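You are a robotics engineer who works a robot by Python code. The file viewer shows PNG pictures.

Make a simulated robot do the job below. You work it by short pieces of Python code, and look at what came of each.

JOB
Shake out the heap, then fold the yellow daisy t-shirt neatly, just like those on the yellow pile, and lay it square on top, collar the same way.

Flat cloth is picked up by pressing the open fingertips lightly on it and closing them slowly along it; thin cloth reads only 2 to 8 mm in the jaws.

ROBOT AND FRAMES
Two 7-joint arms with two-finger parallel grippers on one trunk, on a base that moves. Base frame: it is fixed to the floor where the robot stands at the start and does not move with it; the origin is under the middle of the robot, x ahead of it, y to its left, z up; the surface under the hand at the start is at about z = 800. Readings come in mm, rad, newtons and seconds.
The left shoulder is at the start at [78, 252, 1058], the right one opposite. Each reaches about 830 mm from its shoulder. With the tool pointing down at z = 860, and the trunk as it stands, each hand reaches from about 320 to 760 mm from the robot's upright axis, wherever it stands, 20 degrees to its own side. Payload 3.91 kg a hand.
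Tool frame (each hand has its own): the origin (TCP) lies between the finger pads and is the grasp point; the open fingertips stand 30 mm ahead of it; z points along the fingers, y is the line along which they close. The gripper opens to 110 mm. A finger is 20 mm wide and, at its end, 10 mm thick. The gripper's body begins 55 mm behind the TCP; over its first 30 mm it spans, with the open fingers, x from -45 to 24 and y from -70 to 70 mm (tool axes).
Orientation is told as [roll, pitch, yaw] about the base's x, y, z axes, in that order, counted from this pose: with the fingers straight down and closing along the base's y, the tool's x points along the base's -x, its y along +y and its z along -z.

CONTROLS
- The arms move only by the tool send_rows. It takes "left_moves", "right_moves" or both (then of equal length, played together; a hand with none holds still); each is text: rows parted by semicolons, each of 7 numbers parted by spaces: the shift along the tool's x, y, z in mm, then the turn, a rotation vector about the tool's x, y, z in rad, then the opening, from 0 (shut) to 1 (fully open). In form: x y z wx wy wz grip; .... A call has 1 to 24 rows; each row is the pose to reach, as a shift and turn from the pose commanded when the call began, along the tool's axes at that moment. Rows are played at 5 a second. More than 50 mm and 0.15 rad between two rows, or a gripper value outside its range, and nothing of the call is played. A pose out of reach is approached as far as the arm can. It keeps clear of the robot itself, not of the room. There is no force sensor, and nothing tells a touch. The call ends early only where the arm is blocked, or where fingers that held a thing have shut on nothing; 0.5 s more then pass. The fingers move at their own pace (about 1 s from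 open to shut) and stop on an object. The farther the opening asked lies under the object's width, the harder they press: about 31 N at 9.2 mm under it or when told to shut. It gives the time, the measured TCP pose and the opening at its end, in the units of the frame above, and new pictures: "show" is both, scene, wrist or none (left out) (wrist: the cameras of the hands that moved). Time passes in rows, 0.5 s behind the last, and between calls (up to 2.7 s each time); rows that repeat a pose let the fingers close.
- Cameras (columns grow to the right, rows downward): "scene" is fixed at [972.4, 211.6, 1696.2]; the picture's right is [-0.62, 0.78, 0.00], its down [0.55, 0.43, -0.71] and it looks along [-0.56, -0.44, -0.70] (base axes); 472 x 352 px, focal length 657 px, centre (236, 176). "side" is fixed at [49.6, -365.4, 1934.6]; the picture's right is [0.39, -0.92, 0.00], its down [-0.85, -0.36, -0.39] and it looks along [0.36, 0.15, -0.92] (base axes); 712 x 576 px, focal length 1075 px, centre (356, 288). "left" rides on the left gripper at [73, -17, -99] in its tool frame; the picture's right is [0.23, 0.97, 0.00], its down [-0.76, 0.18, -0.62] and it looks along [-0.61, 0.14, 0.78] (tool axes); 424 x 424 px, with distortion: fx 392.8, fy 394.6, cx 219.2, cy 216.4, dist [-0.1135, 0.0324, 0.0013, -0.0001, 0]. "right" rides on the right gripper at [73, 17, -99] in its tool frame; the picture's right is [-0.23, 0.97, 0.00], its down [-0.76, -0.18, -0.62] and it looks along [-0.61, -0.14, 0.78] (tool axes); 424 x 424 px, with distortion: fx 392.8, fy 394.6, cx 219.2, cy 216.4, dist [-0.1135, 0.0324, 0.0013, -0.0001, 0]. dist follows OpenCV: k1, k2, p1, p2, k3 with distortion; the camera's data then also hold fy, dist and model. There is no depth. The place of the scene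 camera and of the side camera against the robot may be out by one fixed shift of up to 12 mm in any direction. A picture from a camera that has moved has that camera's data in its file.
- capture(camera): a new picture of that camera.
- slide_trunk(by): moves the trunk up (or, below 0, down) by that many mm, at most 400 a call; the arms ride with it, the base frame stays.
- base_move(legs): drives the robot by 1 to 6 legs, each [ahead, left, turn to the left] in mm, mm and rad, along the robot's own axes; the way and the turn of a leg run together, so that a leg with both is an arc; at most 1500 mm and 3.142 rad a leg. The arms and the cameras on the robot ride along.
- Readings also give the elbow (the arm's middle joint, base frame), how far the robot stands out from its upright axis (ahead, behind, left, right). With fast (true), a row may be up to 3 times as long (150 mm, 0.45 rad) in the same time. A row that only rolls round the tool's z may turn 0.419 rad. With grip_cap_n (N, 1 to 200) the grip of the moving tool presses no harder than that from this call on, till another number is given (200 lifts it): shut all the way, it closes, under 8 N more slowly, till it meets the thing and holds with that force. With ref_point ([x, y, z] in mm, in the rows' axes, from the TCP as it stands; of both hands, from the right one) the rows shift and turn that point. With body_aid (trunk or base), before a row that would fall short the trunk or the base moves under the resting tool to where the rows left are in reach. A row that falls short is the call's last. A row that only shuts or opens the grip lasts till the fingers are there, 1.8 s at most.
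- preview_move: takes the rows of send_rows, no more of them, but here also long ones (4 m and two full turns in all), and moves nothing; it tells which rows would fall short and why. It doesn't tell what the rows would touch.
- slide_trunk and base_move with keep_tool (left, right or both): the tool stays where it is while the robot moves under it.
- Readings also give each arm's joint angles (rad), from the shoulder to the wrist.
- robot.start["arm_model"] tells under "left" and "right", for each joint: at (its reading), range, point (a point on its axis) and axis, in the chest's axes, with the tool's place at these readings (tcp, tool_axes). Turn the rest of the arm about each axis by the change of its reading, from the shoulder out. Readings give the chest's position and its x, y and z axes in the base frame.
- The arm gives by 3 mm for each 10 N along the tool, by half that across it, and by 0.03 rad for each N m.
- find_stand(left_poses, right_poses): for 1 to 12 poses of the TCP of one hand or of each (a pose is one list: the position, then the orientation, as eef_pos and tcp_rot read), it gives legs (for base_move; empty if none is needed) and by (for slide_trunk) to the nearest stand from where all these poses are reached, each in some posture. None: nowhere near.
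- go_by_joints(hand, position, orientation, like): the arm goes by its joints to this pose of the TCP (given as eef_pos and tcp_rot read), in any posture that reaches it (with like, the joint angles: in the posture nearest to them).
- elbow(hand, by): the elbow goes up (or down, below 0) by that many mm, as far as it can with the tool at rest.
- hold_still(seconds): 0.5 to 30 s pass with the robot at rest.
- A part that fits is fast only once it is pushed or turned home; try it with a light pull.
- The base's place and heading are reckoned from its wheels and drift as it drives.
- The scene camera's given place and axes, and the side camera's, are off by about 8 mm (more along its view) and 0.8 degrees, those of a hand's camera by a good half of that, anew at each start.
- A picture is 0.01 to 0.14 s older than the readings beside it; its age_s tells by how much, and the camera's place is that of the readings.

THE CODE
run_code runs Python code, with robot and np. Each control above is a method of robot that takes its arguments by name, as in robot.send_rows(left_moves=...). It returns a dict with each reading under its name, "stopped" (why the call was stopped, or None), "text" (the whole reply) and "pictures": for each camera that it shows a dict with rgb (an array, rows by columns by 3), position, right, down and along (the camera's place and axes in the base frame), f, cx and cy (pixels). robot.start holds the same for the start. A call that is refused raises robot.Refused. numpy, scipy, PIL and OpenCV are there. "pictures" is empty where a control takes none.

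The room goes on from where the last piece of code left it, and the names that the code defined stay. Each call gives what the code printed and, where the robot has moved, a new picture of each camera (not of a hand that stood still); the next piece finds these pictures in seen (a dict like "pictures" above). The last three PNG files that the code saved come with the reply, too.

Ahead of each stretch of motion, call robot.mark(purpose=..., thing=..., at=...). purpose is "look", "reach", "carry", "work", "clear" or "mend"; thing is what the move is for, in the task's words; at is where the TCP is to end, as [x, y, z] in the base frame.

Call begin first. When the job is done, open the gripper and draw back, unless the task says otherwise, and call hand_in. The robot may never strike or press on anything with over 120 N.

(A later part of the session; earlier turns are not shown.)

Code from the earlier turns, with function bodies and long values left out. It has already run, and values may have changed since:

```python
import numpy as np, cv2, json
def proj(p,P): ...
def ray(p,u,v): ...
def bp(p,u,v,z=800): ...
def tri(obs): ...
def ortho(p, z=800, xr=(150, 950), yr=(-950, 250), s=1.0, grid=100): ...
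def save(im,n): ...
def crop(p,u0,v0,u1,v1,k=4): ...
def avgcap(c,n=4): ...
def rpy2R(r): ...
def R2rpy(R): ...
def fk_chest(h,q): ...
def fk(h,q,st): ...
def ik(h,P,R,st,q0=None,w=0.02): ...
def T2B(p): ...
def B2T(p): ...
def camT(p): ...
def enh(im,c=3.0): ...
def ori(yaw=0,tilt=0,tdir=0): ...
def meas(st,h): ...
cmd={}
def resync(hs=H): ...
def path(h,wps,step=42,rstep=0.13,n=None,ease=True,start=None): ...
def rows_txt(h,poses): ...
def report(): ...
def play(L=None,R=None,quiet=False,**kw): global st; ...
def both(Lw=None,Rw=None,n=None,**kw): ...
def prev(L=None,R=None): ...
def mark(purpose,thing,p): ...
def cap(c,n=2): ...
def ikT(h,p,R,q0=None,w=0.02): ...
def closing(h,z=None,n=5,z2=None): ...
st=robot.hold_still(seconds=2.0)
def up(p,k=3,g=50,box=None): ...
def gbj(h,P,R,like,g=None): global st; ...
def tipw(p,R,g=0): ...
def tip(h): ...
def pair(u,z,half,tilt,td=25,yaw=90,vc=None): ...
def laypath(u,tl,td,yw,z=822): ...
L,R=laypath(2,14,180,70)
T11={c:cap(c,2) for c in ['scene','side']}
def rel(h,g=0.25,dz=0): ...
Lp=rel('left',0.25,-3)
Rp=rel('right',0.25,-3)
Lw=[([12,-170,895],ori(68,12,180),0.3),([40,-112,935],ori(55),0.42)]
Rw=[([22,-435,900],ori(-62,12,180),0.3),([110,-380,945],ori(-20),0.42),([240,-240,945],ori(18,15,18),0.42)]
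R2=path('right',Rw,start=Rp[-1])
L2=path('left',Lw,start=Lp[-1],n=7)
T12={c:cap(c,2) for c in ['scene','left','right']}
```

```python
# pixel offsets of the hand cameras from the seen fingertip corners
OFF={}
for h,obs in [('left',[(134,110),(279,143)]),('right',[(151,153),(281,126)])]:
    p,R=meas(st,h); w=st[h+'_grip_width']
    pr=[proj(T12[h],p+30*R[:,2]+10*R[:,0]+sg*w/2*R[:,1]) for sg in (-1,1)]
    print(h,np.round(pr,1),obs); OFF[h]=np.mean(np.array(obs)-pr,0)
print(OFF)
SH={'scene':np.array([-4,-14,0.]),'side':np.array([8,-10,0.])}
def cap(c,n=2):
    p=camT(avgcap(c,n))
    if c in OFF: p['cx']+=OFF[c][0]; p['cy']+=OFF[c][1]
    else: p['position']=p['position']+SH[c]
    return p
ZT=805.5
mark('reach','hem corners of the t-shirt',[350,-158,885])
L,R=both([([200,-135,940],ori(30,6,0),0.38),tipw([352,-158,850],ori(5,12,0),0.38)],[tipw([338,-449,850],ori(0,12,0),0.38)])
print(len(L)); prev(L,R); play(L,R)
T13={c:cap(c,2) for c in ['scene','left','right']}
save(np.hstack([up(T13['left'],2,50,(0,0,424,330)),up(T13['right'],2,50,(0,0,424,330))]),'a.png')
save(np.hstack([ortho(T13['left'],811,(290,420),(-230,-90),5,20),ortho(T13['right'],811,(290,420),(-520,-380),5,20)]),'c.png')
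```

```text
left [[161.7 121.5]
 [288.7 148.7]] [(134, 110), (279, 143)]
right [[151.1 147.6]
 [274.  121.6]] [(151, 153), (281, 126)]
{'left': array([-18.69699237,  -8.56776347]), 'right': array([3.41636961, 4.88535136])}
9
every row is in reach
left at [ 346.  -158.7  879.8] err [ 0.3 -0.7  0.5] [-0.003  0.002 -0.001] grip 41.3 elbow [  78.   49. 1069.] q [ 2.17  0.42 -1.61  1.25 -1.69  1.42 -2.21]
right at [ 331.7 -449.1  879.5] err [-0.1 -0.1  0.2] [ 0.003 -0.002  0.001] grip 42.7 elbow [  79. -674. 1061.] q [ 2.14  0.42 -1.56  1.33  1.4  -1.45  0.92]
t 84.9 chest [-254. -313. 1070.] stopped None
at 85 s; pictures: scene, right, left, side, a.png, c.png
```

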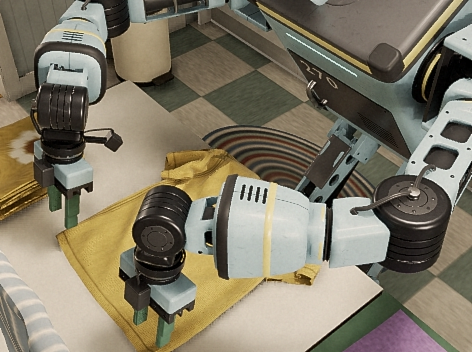

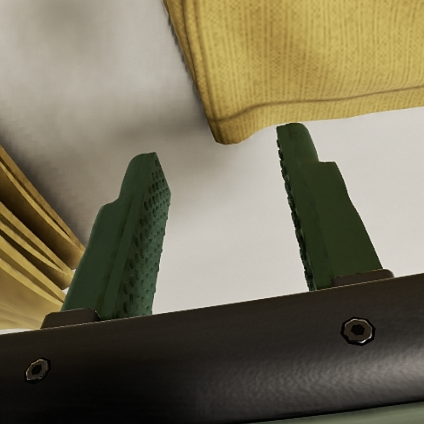

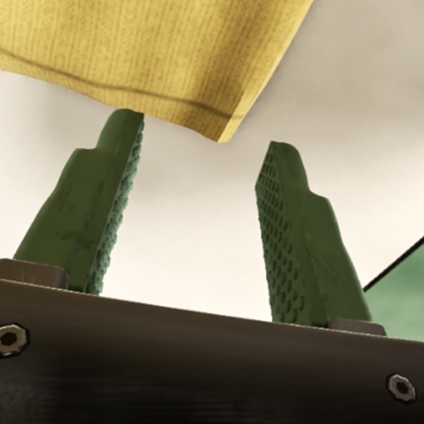

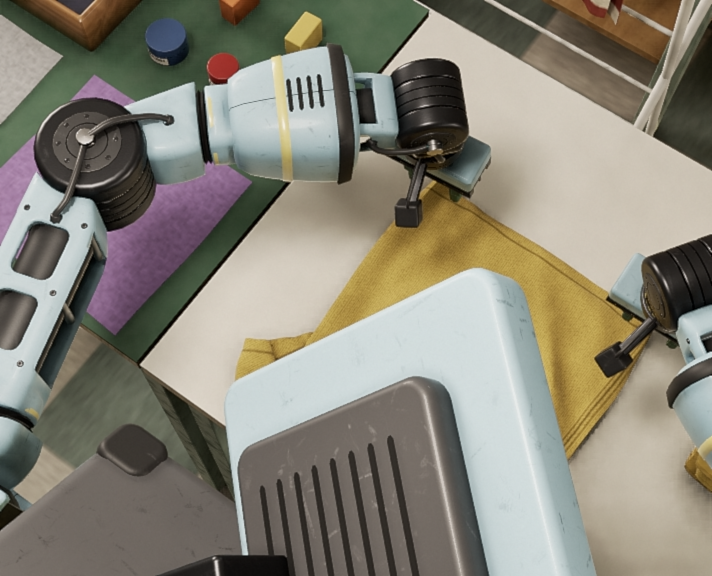

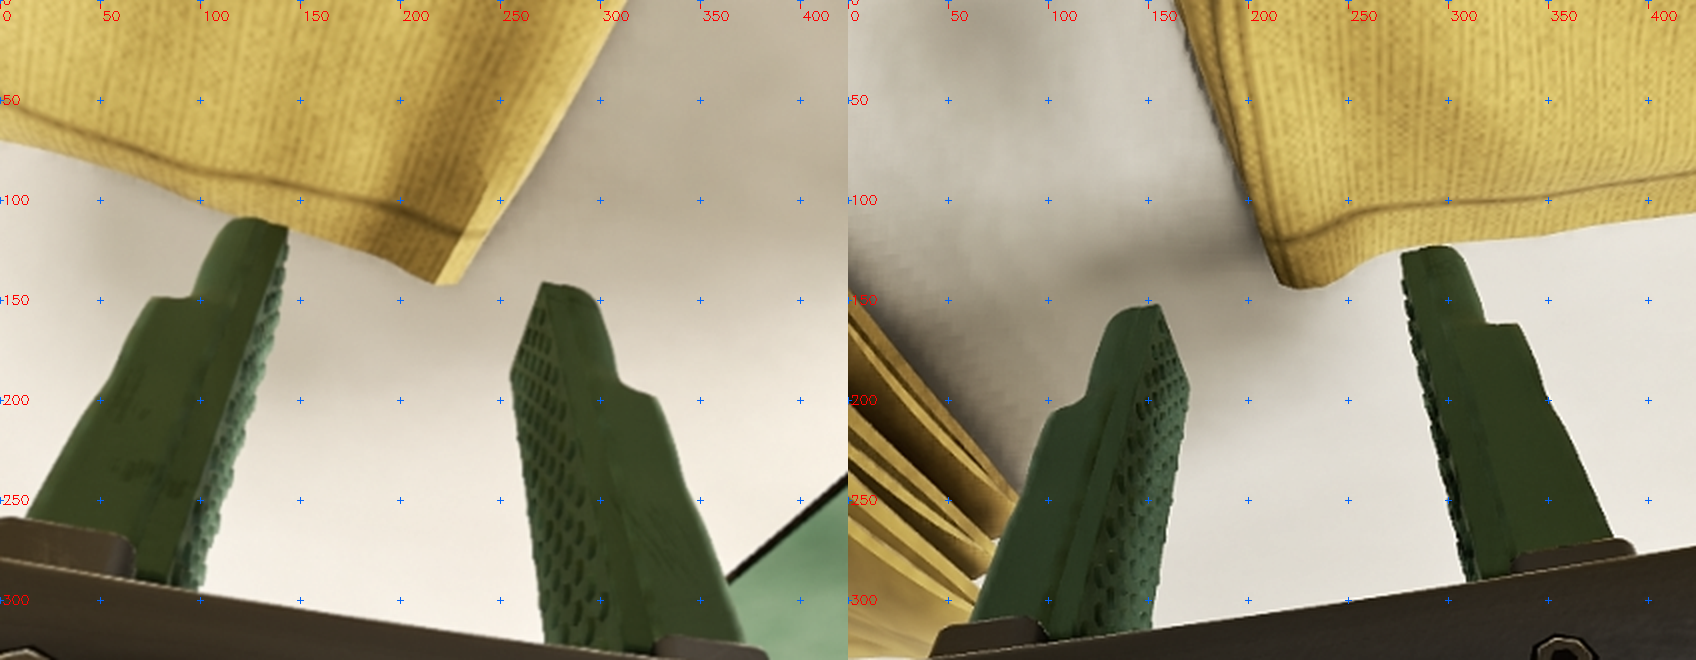

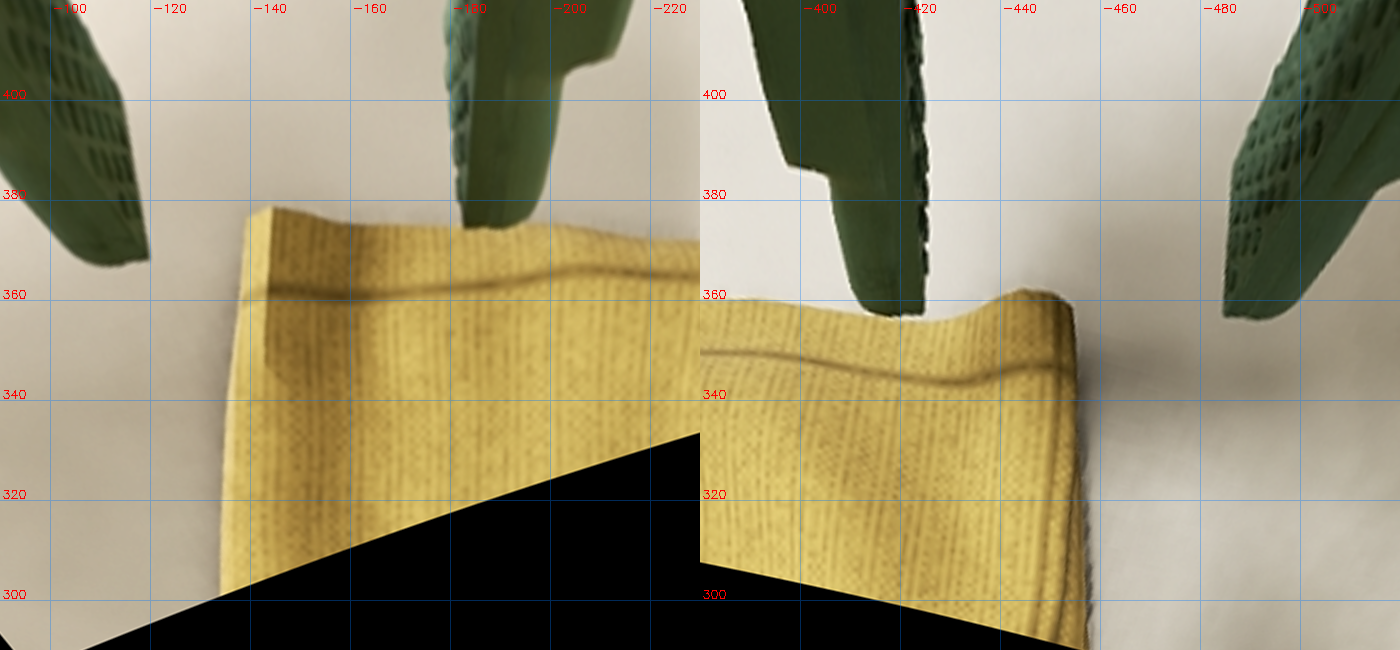

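```python
L,R=both([tipw([356,-149,808],ori(3,12,0),0.37)],[tipw([339,-448,808],ori(0,12,0),0.37)],step=18)
play(L,R)
T14={c:cap(c,1) for c in ['scene','left','right']}
save(np.hstack([up(T14['left'],2,50,(0,0,424,330)),up(T14['right'],2,50,(0,0,424,330))]),'a.png')
save(np.hstack([ortho(T14['left'],811,(290,420),(-230,-90),5,20),ortho(T14['right'],811,(290,420),(-520,-380),5,20)]),'c.png')
```

```text
left at [ 349.4 -150.4  838.9] err [-0.3 -1.4  1.6] [-0.007 -0.004 -0.003] grip 41.3 elbow [  77.   52. 1052.] q [ 2.12  0.43 -1.66  1.25 -1.71  1.33 -2.26]
right at [ 332.1 -447.9  837.6] err [-0.6  0.1  0.3] [-0.    -0.004  0.   ] grip 39.8 elbow [  80. -672. 1043.] q [ 2.09  0.42 -1.6   1.32  1.37 -1.38  0.93]
t 86.3 chest [-254. -313. 1070.] stopped None
at 86 s; pictures: scene, right, left, side, a.png, c.png
```

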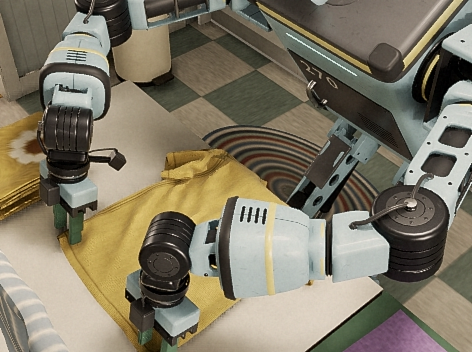

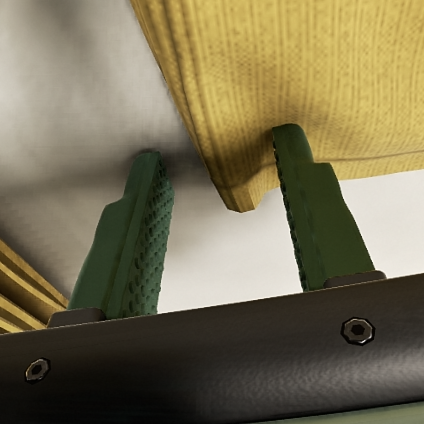

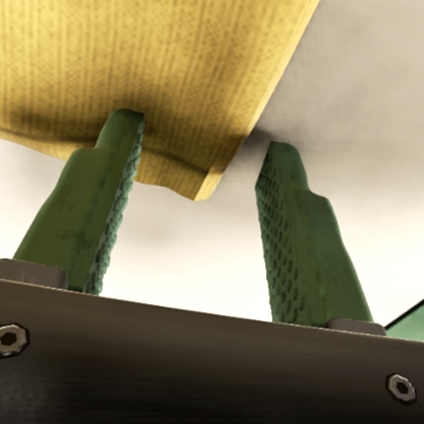

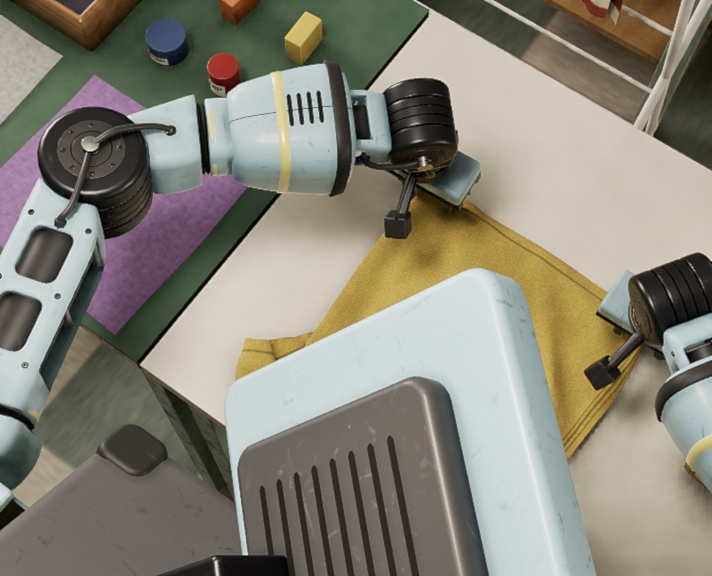

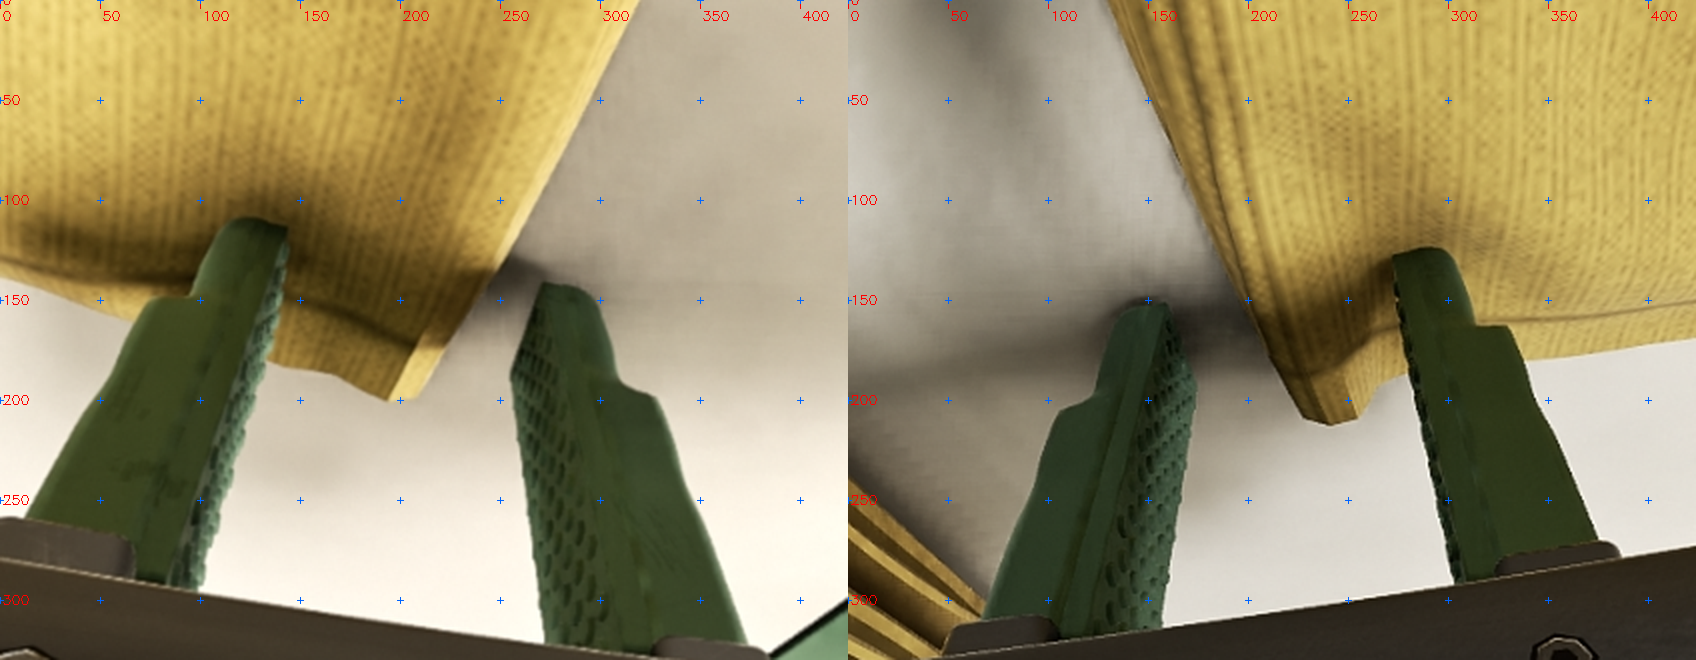

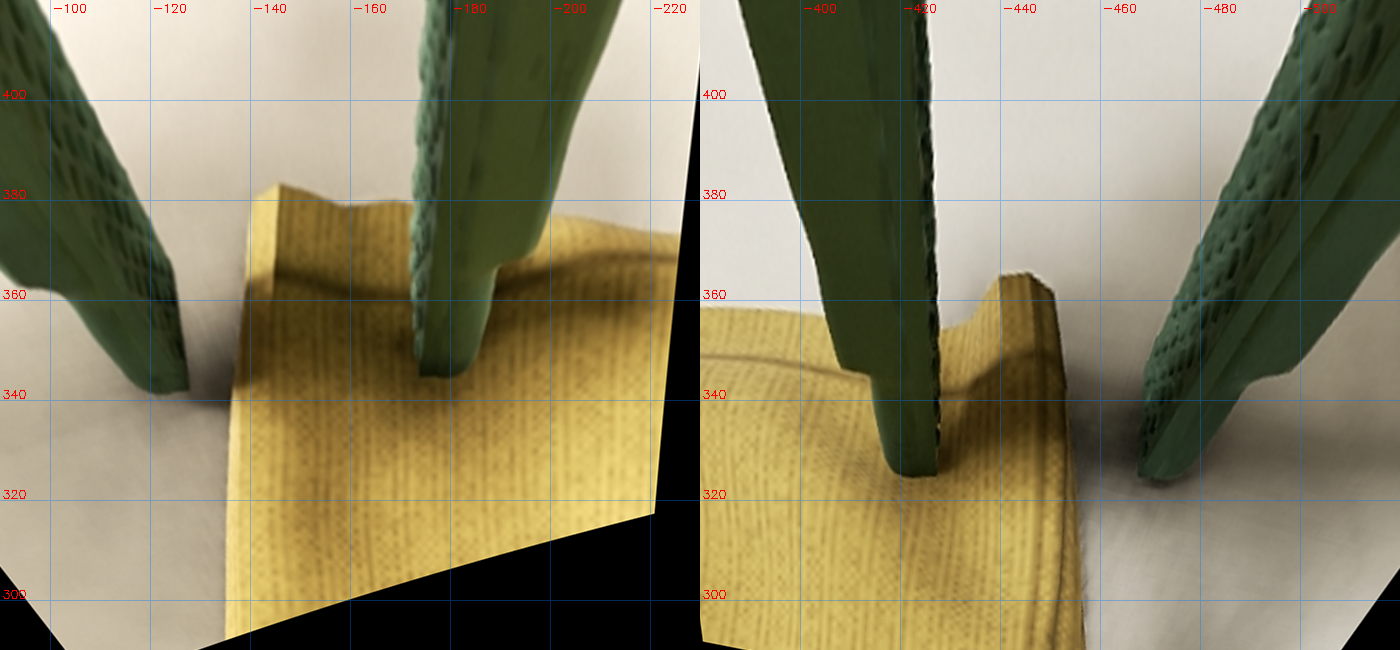

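```python
def sweep(h,inward,dz=0,k=0.75,n=4,wend=6):
    """close with the centre shifting along 'inward' (unit vector), so the inner finger nearly stays"""
    p,R,g=cmd[h]; w0=g*110; inward=np.asarray(inward,float); out=[]
    for w in np.linspace(w0,14.5,n+1)[1:]:
        out.append((p+inward*k*(w0-w)/2+[0,0,dz],R,w/110))
    q=p+inward*k*(w0-wend)/2+[0,0,dz]
    return out+[(q,R,0.0),(q,R,0.0)]
play(sweep('left',[0,-1,0],-0.5),sweep('right',[0,1,0],-1.5))
T14={c:cap(c,1) for c in ['left','right']}
save(np.hstack([up(T14['left'],2,50,(0,0,424,330)),up(T14['right'],2,50,(0,0,424,330))]),'a.png')
```

```text
left at [ 349.9 -162.6  838.7] err [ 0.1 -0.6  1.9] [-0.003  0.001  0.001] grip 5.8 elbow [  80.   41. 1052.] q [ 2.12  0.4  -1.66  1.22 -1.71  1.34 -2.24]
right at [ 331.7 -435.9  836.2] err [-1.1 -1.   0.4] [-0.    -0.004  0.   ] grip 2.2 elbow [  83. -662. 1041.] q [ 2.08  0.39 -1.6   1.31  1.36 -1.38  0.94]
t 87.8 chest [-254. -313. 1070.] stopped None
at 88 s; pictures: scene, right, left, side, a.png
```

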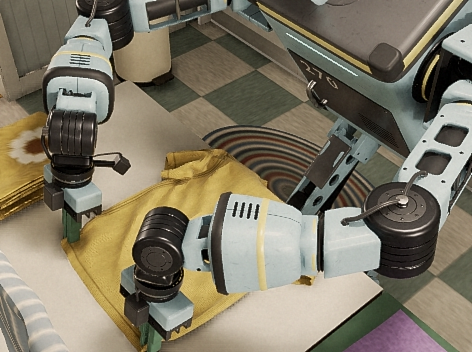

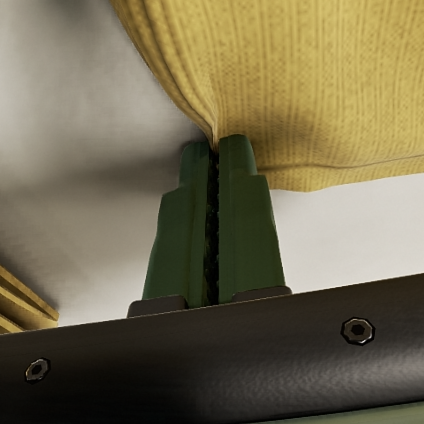

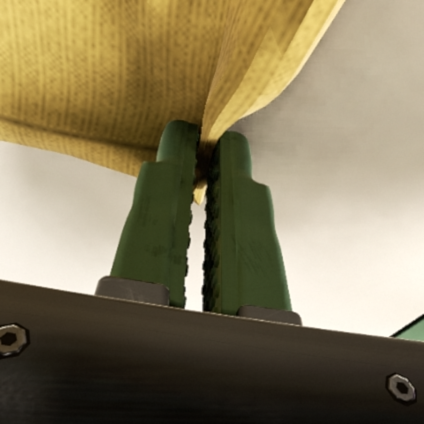

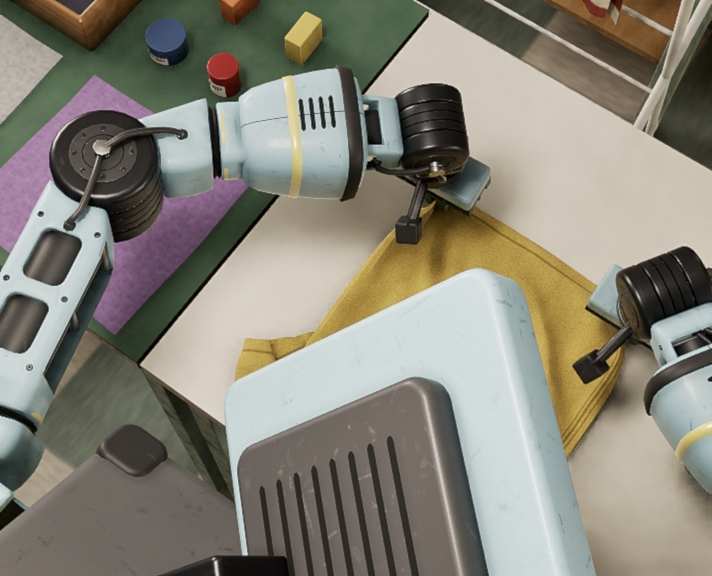

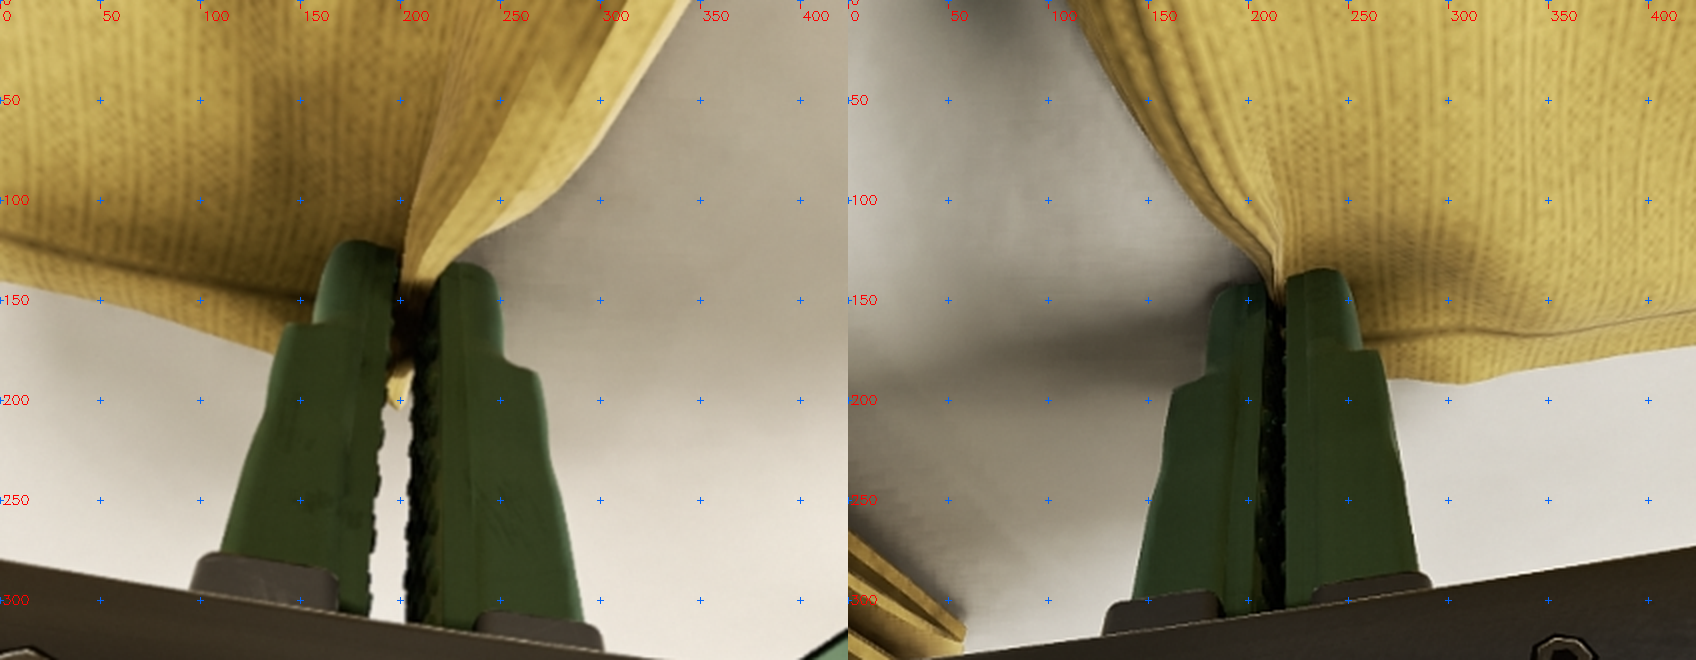

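```python
mark('work','draw the t-shirt fully onto the table',[395,-436,846])
L,R=both([tipw([368,-162,817],ori(3,14,0),0),tipw([409,-164,816],ori(3,20,0),0)],[tipw([352,-436,817],ori(0,14,0),0),tipw([400,-439,815],ori(0,20,0),0)],step=14)
print(len(L)); prev(L,R); play(L,R)
T15={c:cap(c,2) for c in ['scene','side']}
save(np.hstack([ortho(T15[c],811,(-60,500),(-580,-40),1.7,50) for c in ['scene','side']]),'a.png')
```

```text
6
every row is in reach
left at [ 398.6 -165.   844.8] err [-0.2 -1.   0.6] [ 0.001 -0.     0.002] grip 3.1 elbow [  87.   18. 1050.] q [ 2.12  0.33 -1.66  1.07 -1.79  1.23 -2.3 ]
right at [ 389.6 -439.1  843.2] err [-0.1 -0.1  0. ] [-0.002  0.002  0.002] grip 2.2 elbow [  89. -638. 1039.] q [ 2.08  0.31 -1.58  1.11  1.27 -1.28  0.84]
t 89.5 chest [-254. -313. 1070.] stopped None
at 90 s; pictures: scene, right, left, side, a.png
```

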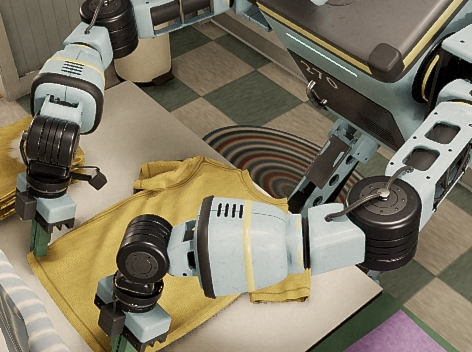

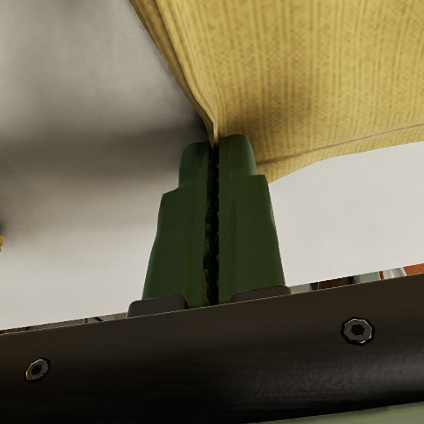

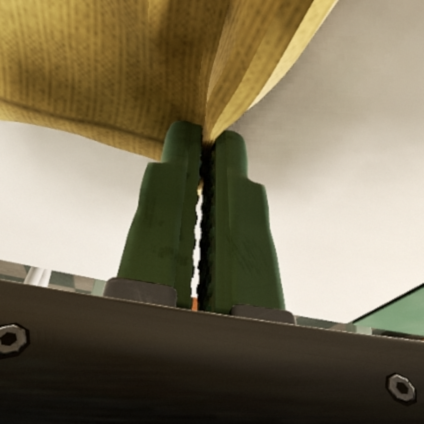

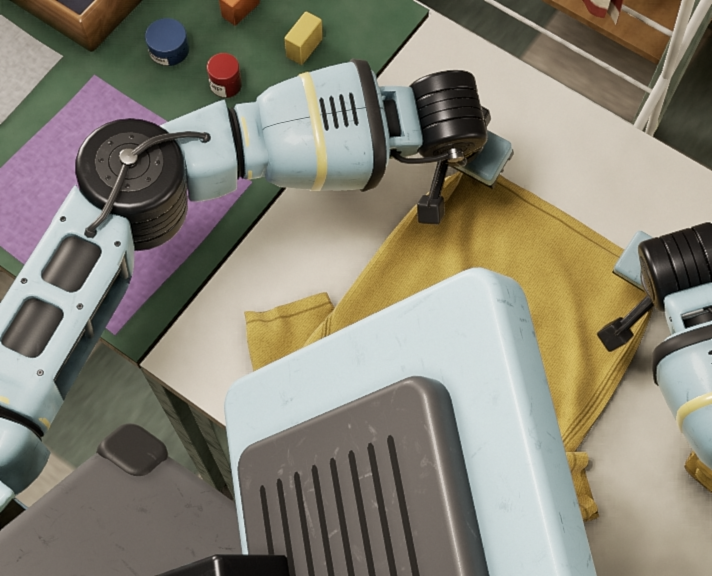

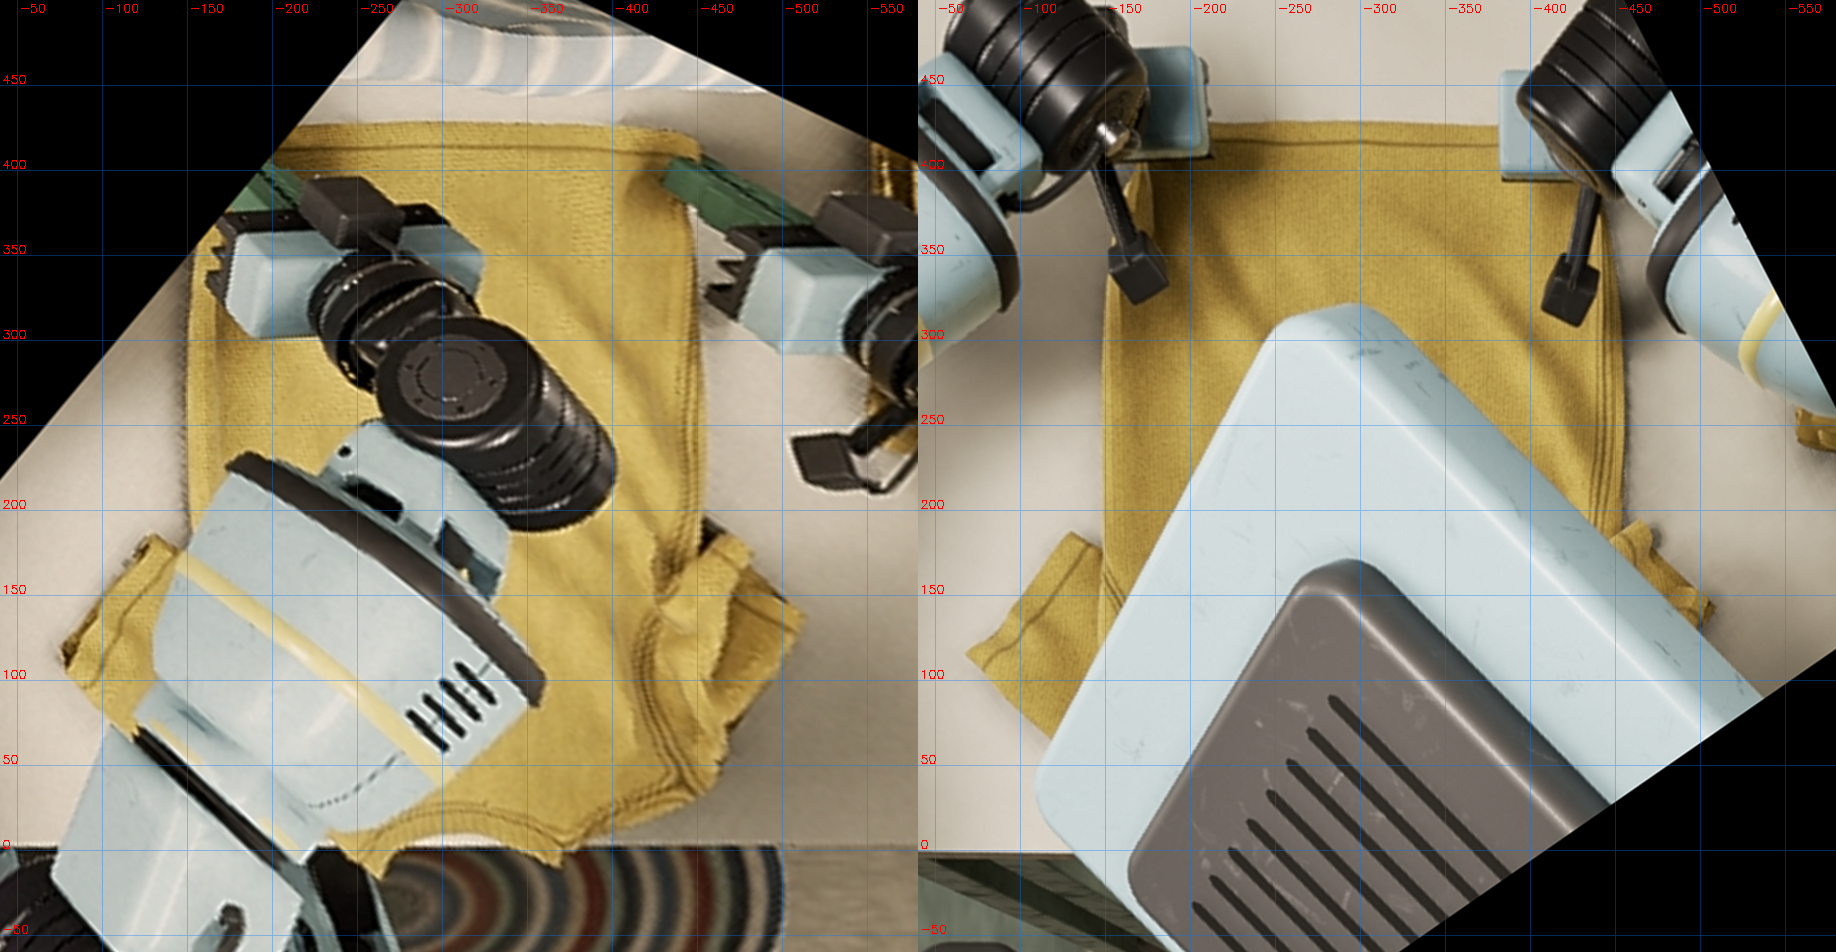

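```python
p0,Ra,_=cmd['right']
Rp=[(p0+[0,-4,-4],Ra,0.14),(p0+[0,-11,-4],Ra,0.28)]
Rc=ori(51,30,51)
Rp+=path('right',[(p0+[-15,-10,45],ori(0,18,0),0.33),([220,-330,925],ori(25,20,25),0.36),tipw([96,-100,850],Rc,0.36)],start=Rp[-1])
print(len(Rp)); prev(None,Rp)
mark('reach','left cuff of the t-shirt',Rp[-1][0])
play(None,Rp)
T16={c:cap(c,2) for c in ['scene','right']}
save(up(T16['right'],2,50,(0,0,424,330)),'a.png')
save(ortho(T16['right'],810,(20,220),(-220,-20),4,20),'c.png')
```

```text
16
every row is in reach
left at [ 398.4 -164.9  844.8] err [-0.4 -0.9  0.6] [0.002 0.001 0.004] grip 3.1 elbow [  87.   18. 1050.] q [ 2.12  0.33 -1.66  1.07 -1.79  1.23 -2.3 ]
right at [  85.9 -111.7  875.5] err [-0.6 -0.1 -0.5] [0.001 0.002 0.001] grip 40.3 elbow [  89. -488. 1057.] q [ 2.13 -0.14 -1.62  1.73  1.1  -1.24  1.07]
t 93.1 chest [-254. -313. 1070.] stopped None
at 93 s; pictures: scene, right, side, a.png, c.png
```

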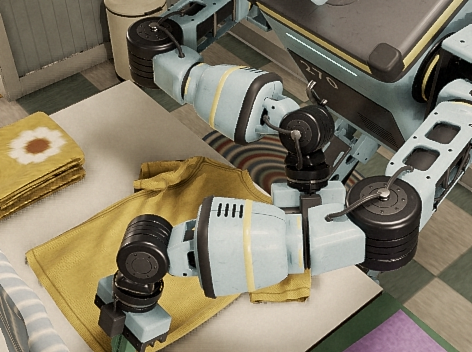

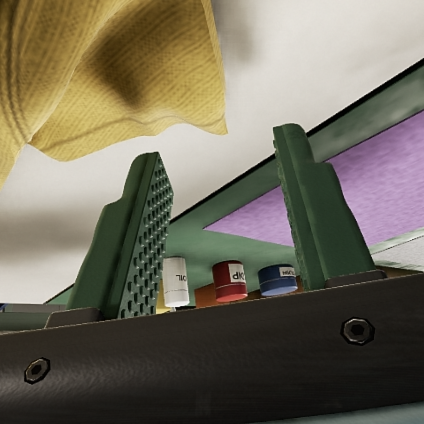

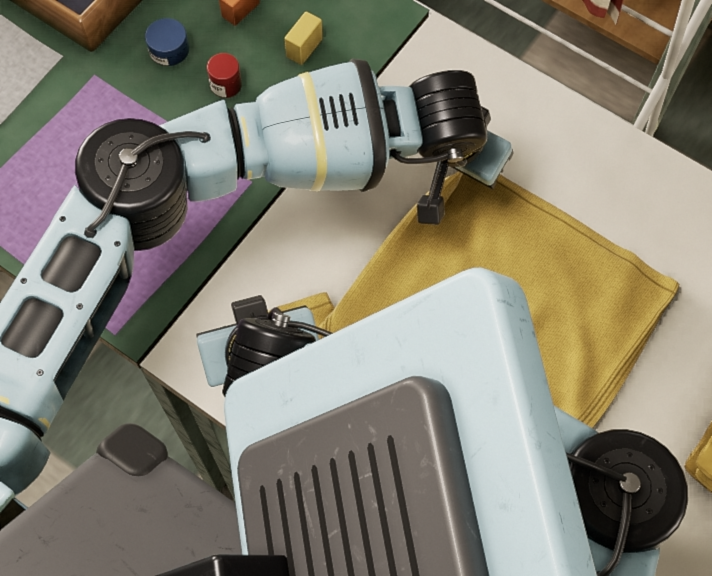

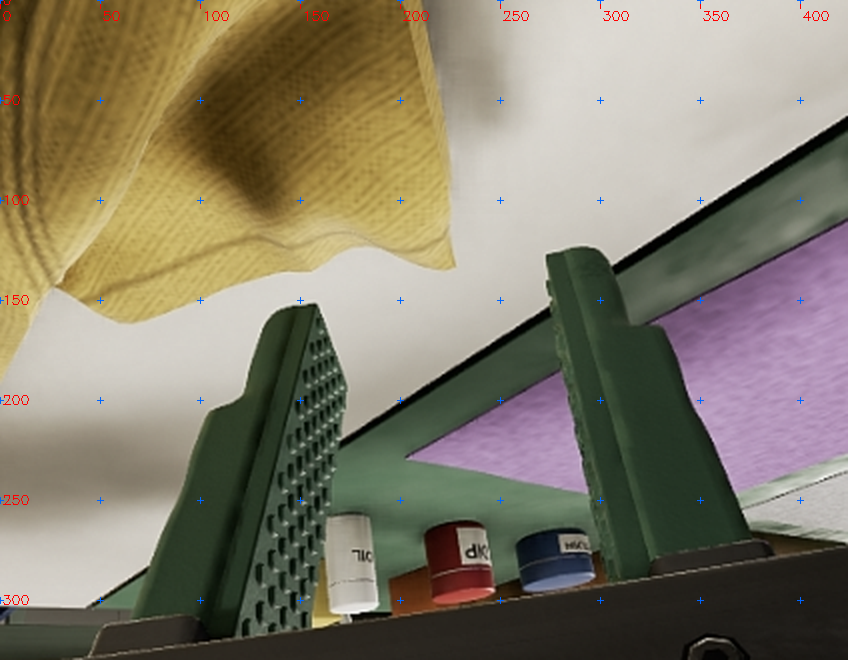

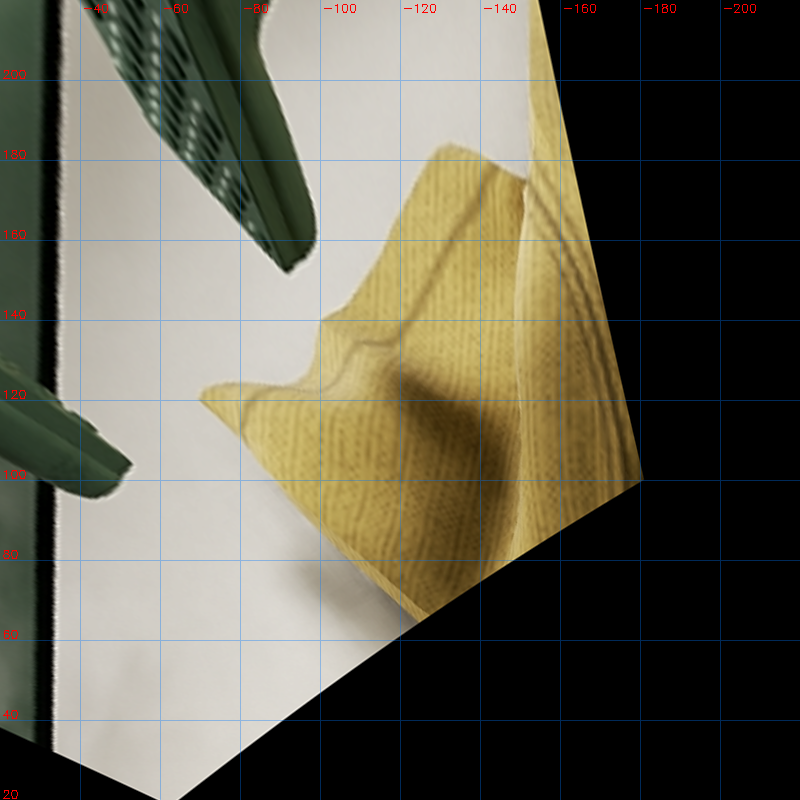

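```python
Rc=ori(48,30,48)
play(None,path('right',[tipw([107,-93,809.5],Rc,0.35)],step=18))
p=cap('right',1); save(up(p,2,50,(0,0,424,330)),'a.png')
```

```text
left at [ 398.4 -164.9  844.8] err [-0.4 -0.9  0.6] [0.002 0.001 0.004] grip 3.1 elbow [  87.   18. 1050.] q [ 2.12  0.33 -1.66  1.07 -1.79  1.23 -2.3 ]
right at [  96.5 -105.2  835.5] err [-0.4 -1.1  0. ] [0.002 0.    0.002] grip 37.4 elbow [  86. -479. 1032.] q [ 2.06 -0.17 -1.69  1.66  1.02 -1.21  1.11]
t 94.5 chest [-254. -313. 1070.] stopped None
at 95 s; pictures: scene, right, side, a.png
```

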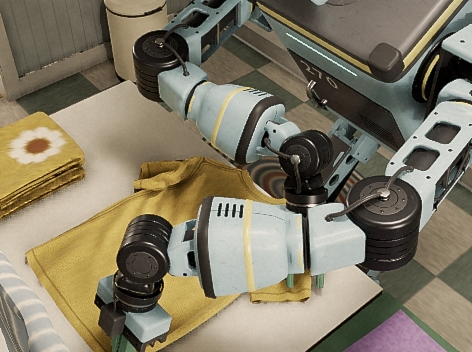

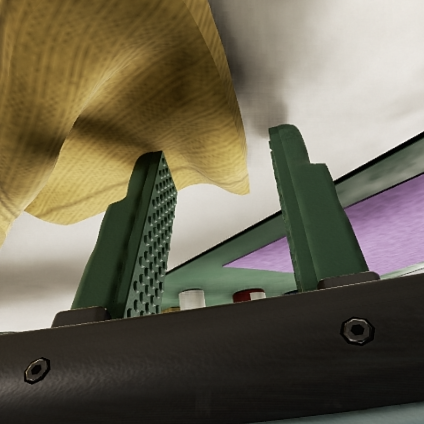

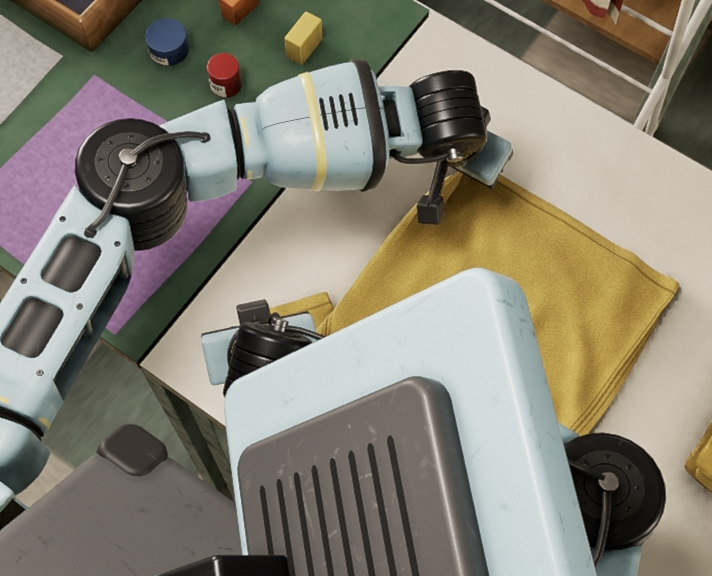

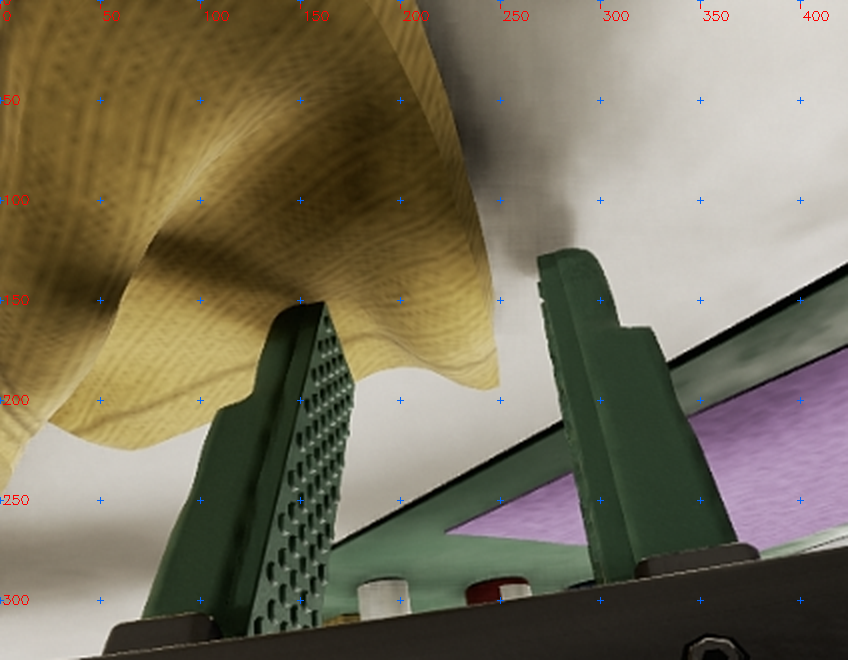

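```python
play(None,sweep('right',[0.74,-0.67,0],-2.5,k=0.5))
T17={c:cap(c,2) for c in ['scene','side','right']}
save(up(T17['right'],2,50,(0,0,424,330)),'a.png')
save(np.hstack([ortho(T17[c],811,(-60,500),(-580,-40),1.7,50) for c in ['scene','side']]),'b.png')
print(tip('left'),tip('right'))
```

```text
left at [ 398.3 -164.9  844.8] err [-0.5 -0.9  0.6] [0.002 0.001 0.004] grip 3.1 elbow [  87.   18. 1050.] q [ 2.12  0.33 -1.66  1.07 -1.79  1.23 -2.3 ]
right at [ 102.6 -110.2  833.1] err [-0.4 -0.6  0.1] [0.002 0.    0.   ] grip 2.4 elbow [  87. -485. 1030.] q [ 2.06 -0.15 -1.69  1.66  1.02 -1.2   1.1 ]
t 95.8 chest [-254. -313. 1070.] stopped None
[ 409. -164.  816.] [113.0125  -98.44375 807.     ]
at 96 s; pictures: scene, right, side, a.png, b.png
```

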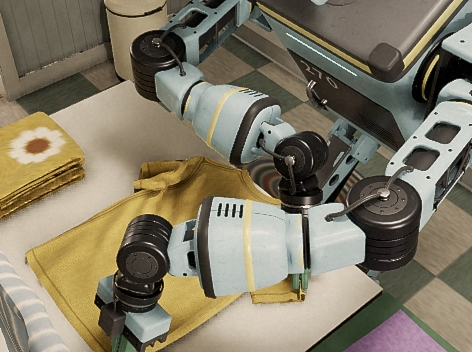

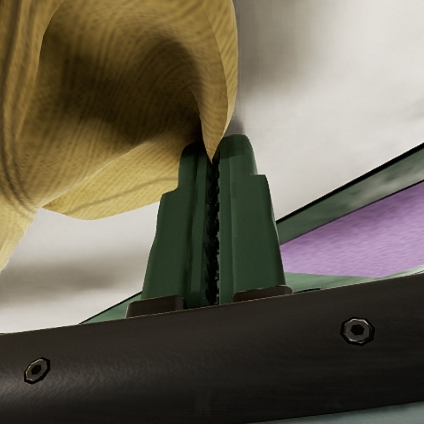

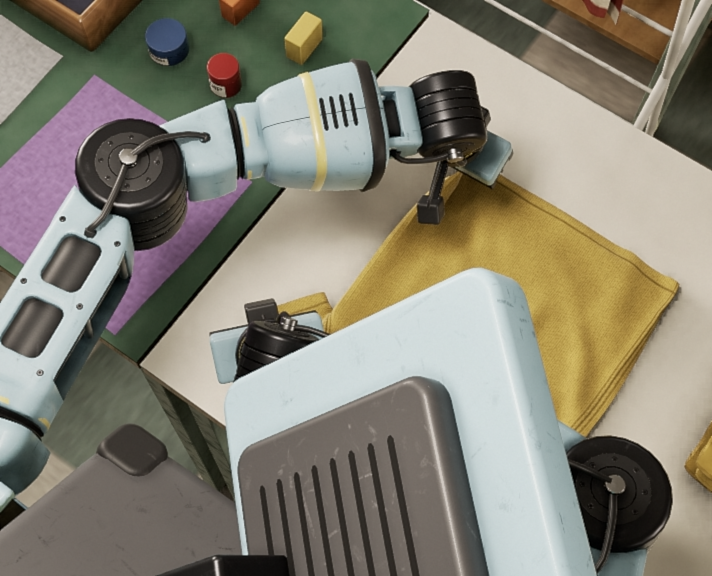

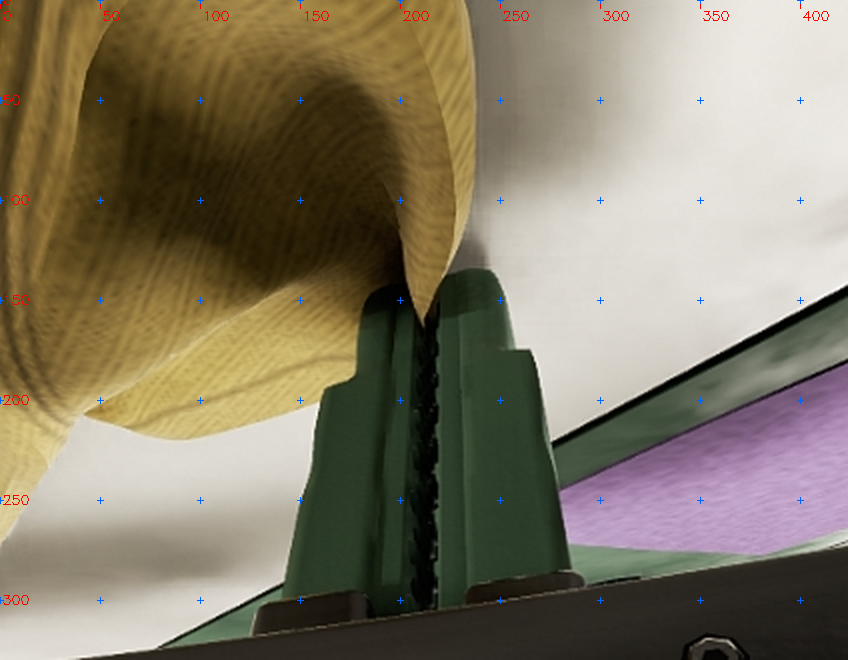

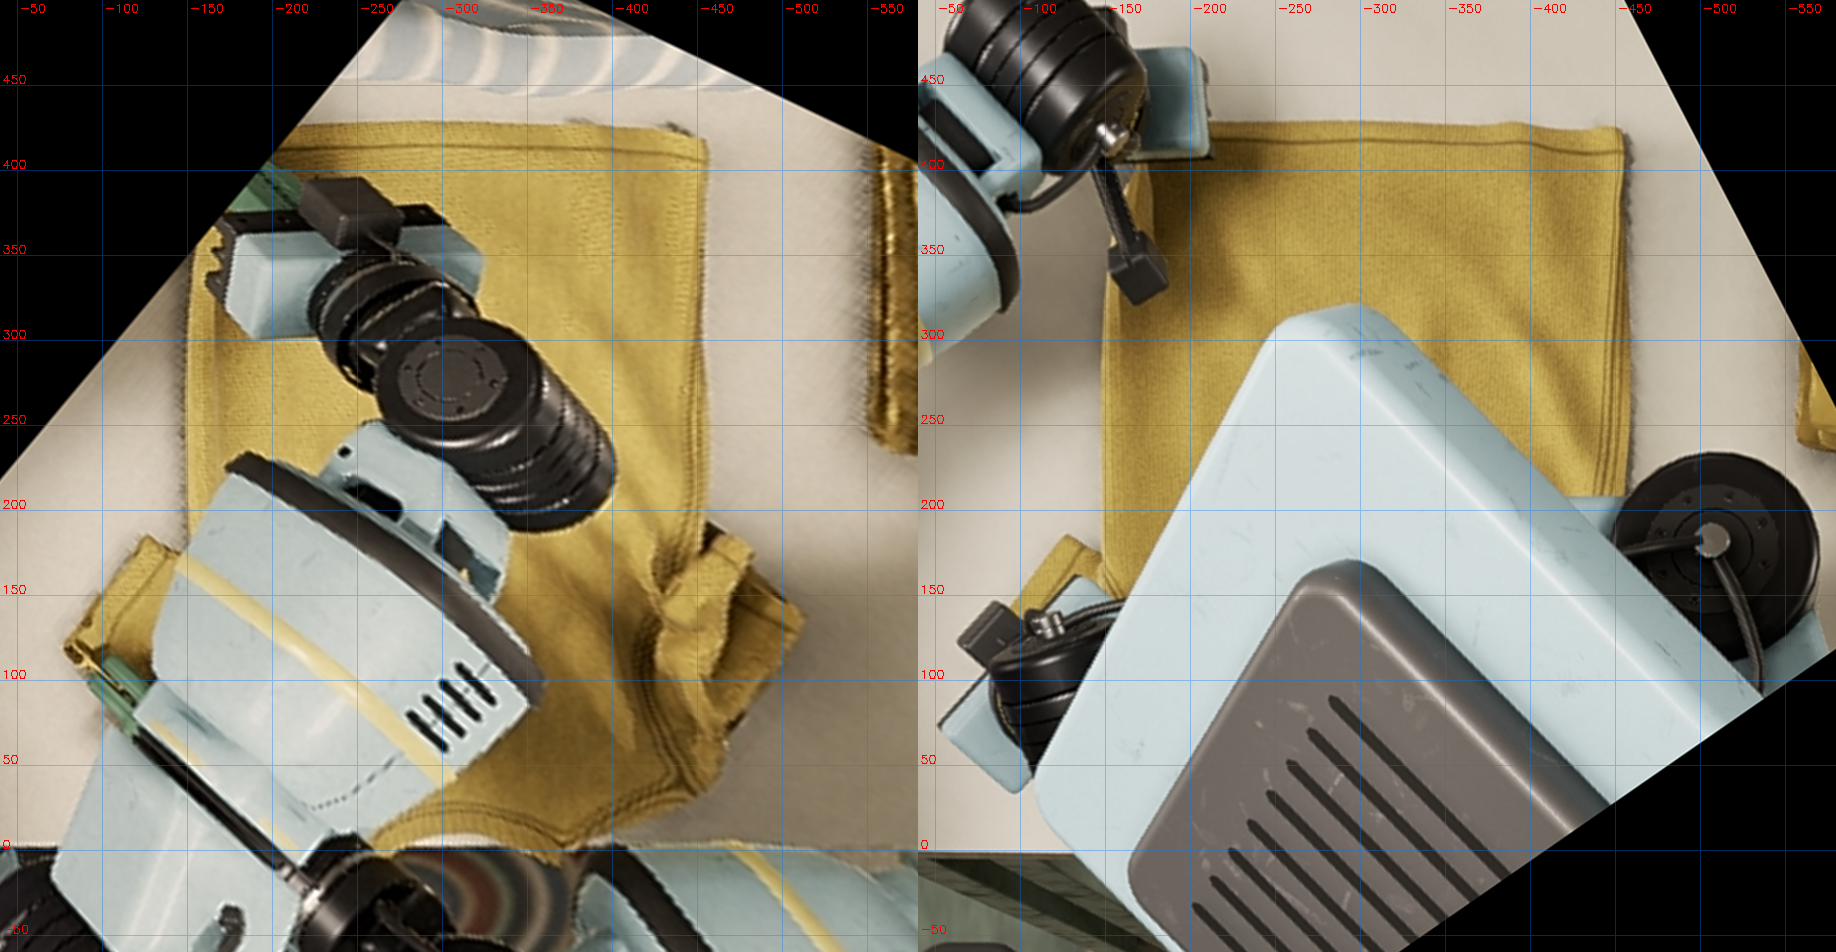

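```python
def arc(h,pend,hgt,orif,n):
    a=tip(h); b=np.asarray(pend,float); out=[]
    for i in range(1,n+1):
        s_=i/n; s_=0.5*s_+0.5*(3*s_**2-2*s_**3); th=np.pi*s_; f=(1-np.cos(th))/2
        out.append(tipw(a+(b-a)*f+[0,0,hgt*np.sin(th)],orif(s_),0))
    return out
n=16
R=arc('right',[117,-341,826],92,lambda s_:ori(48-90*s_,30-14*s_,48-90*s_),n)
L=arc('left',[411,-259,819],36,lambda s_:ori(3,20+5*s_,0),n)
prev(L,R)
mark('work','fold the left side of the t-shirt in',R[-1][0])
play(L,R)
T18={c:cap(c,2) for c in ['scene','side','left','right']}
save(np.hstack([up(T18['left'],2,50,(0,0,424,330)),up(T18['right'],2,50,(0,0,424,330))]),'a.png')
save(np.hstack([ortho(T18[c],813,(-60,500),(-580,-40),1.7,50) for c in ['scene','side']]),'b.png')
```

```text
every row is in reach
left at [ 397.9 -260.4  846.7] err [-0.4 -1.4  0.5] [ 0.003 -0.    -0.004] grip 3.1 elbow [  96.  -48. 1050.] q [ 2.12  0.13 -1.68  0.99 -1.88  1.2  -2.14]
right at [ 110.7 -335.9  854.7] err [-0.2 -0.5 -0.1] [-0.001 -0.004  0.001] grip 2.4 elbow [  95. -607. 1067.] q [ 2.17  0.22 -1.67  1.96  1.39 -1.7   2.48]
t 99.4 chest [-254. -313. 1070.] stopped None
at 100 s; pictures: scene, right, left, side, a.png, b.png
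```

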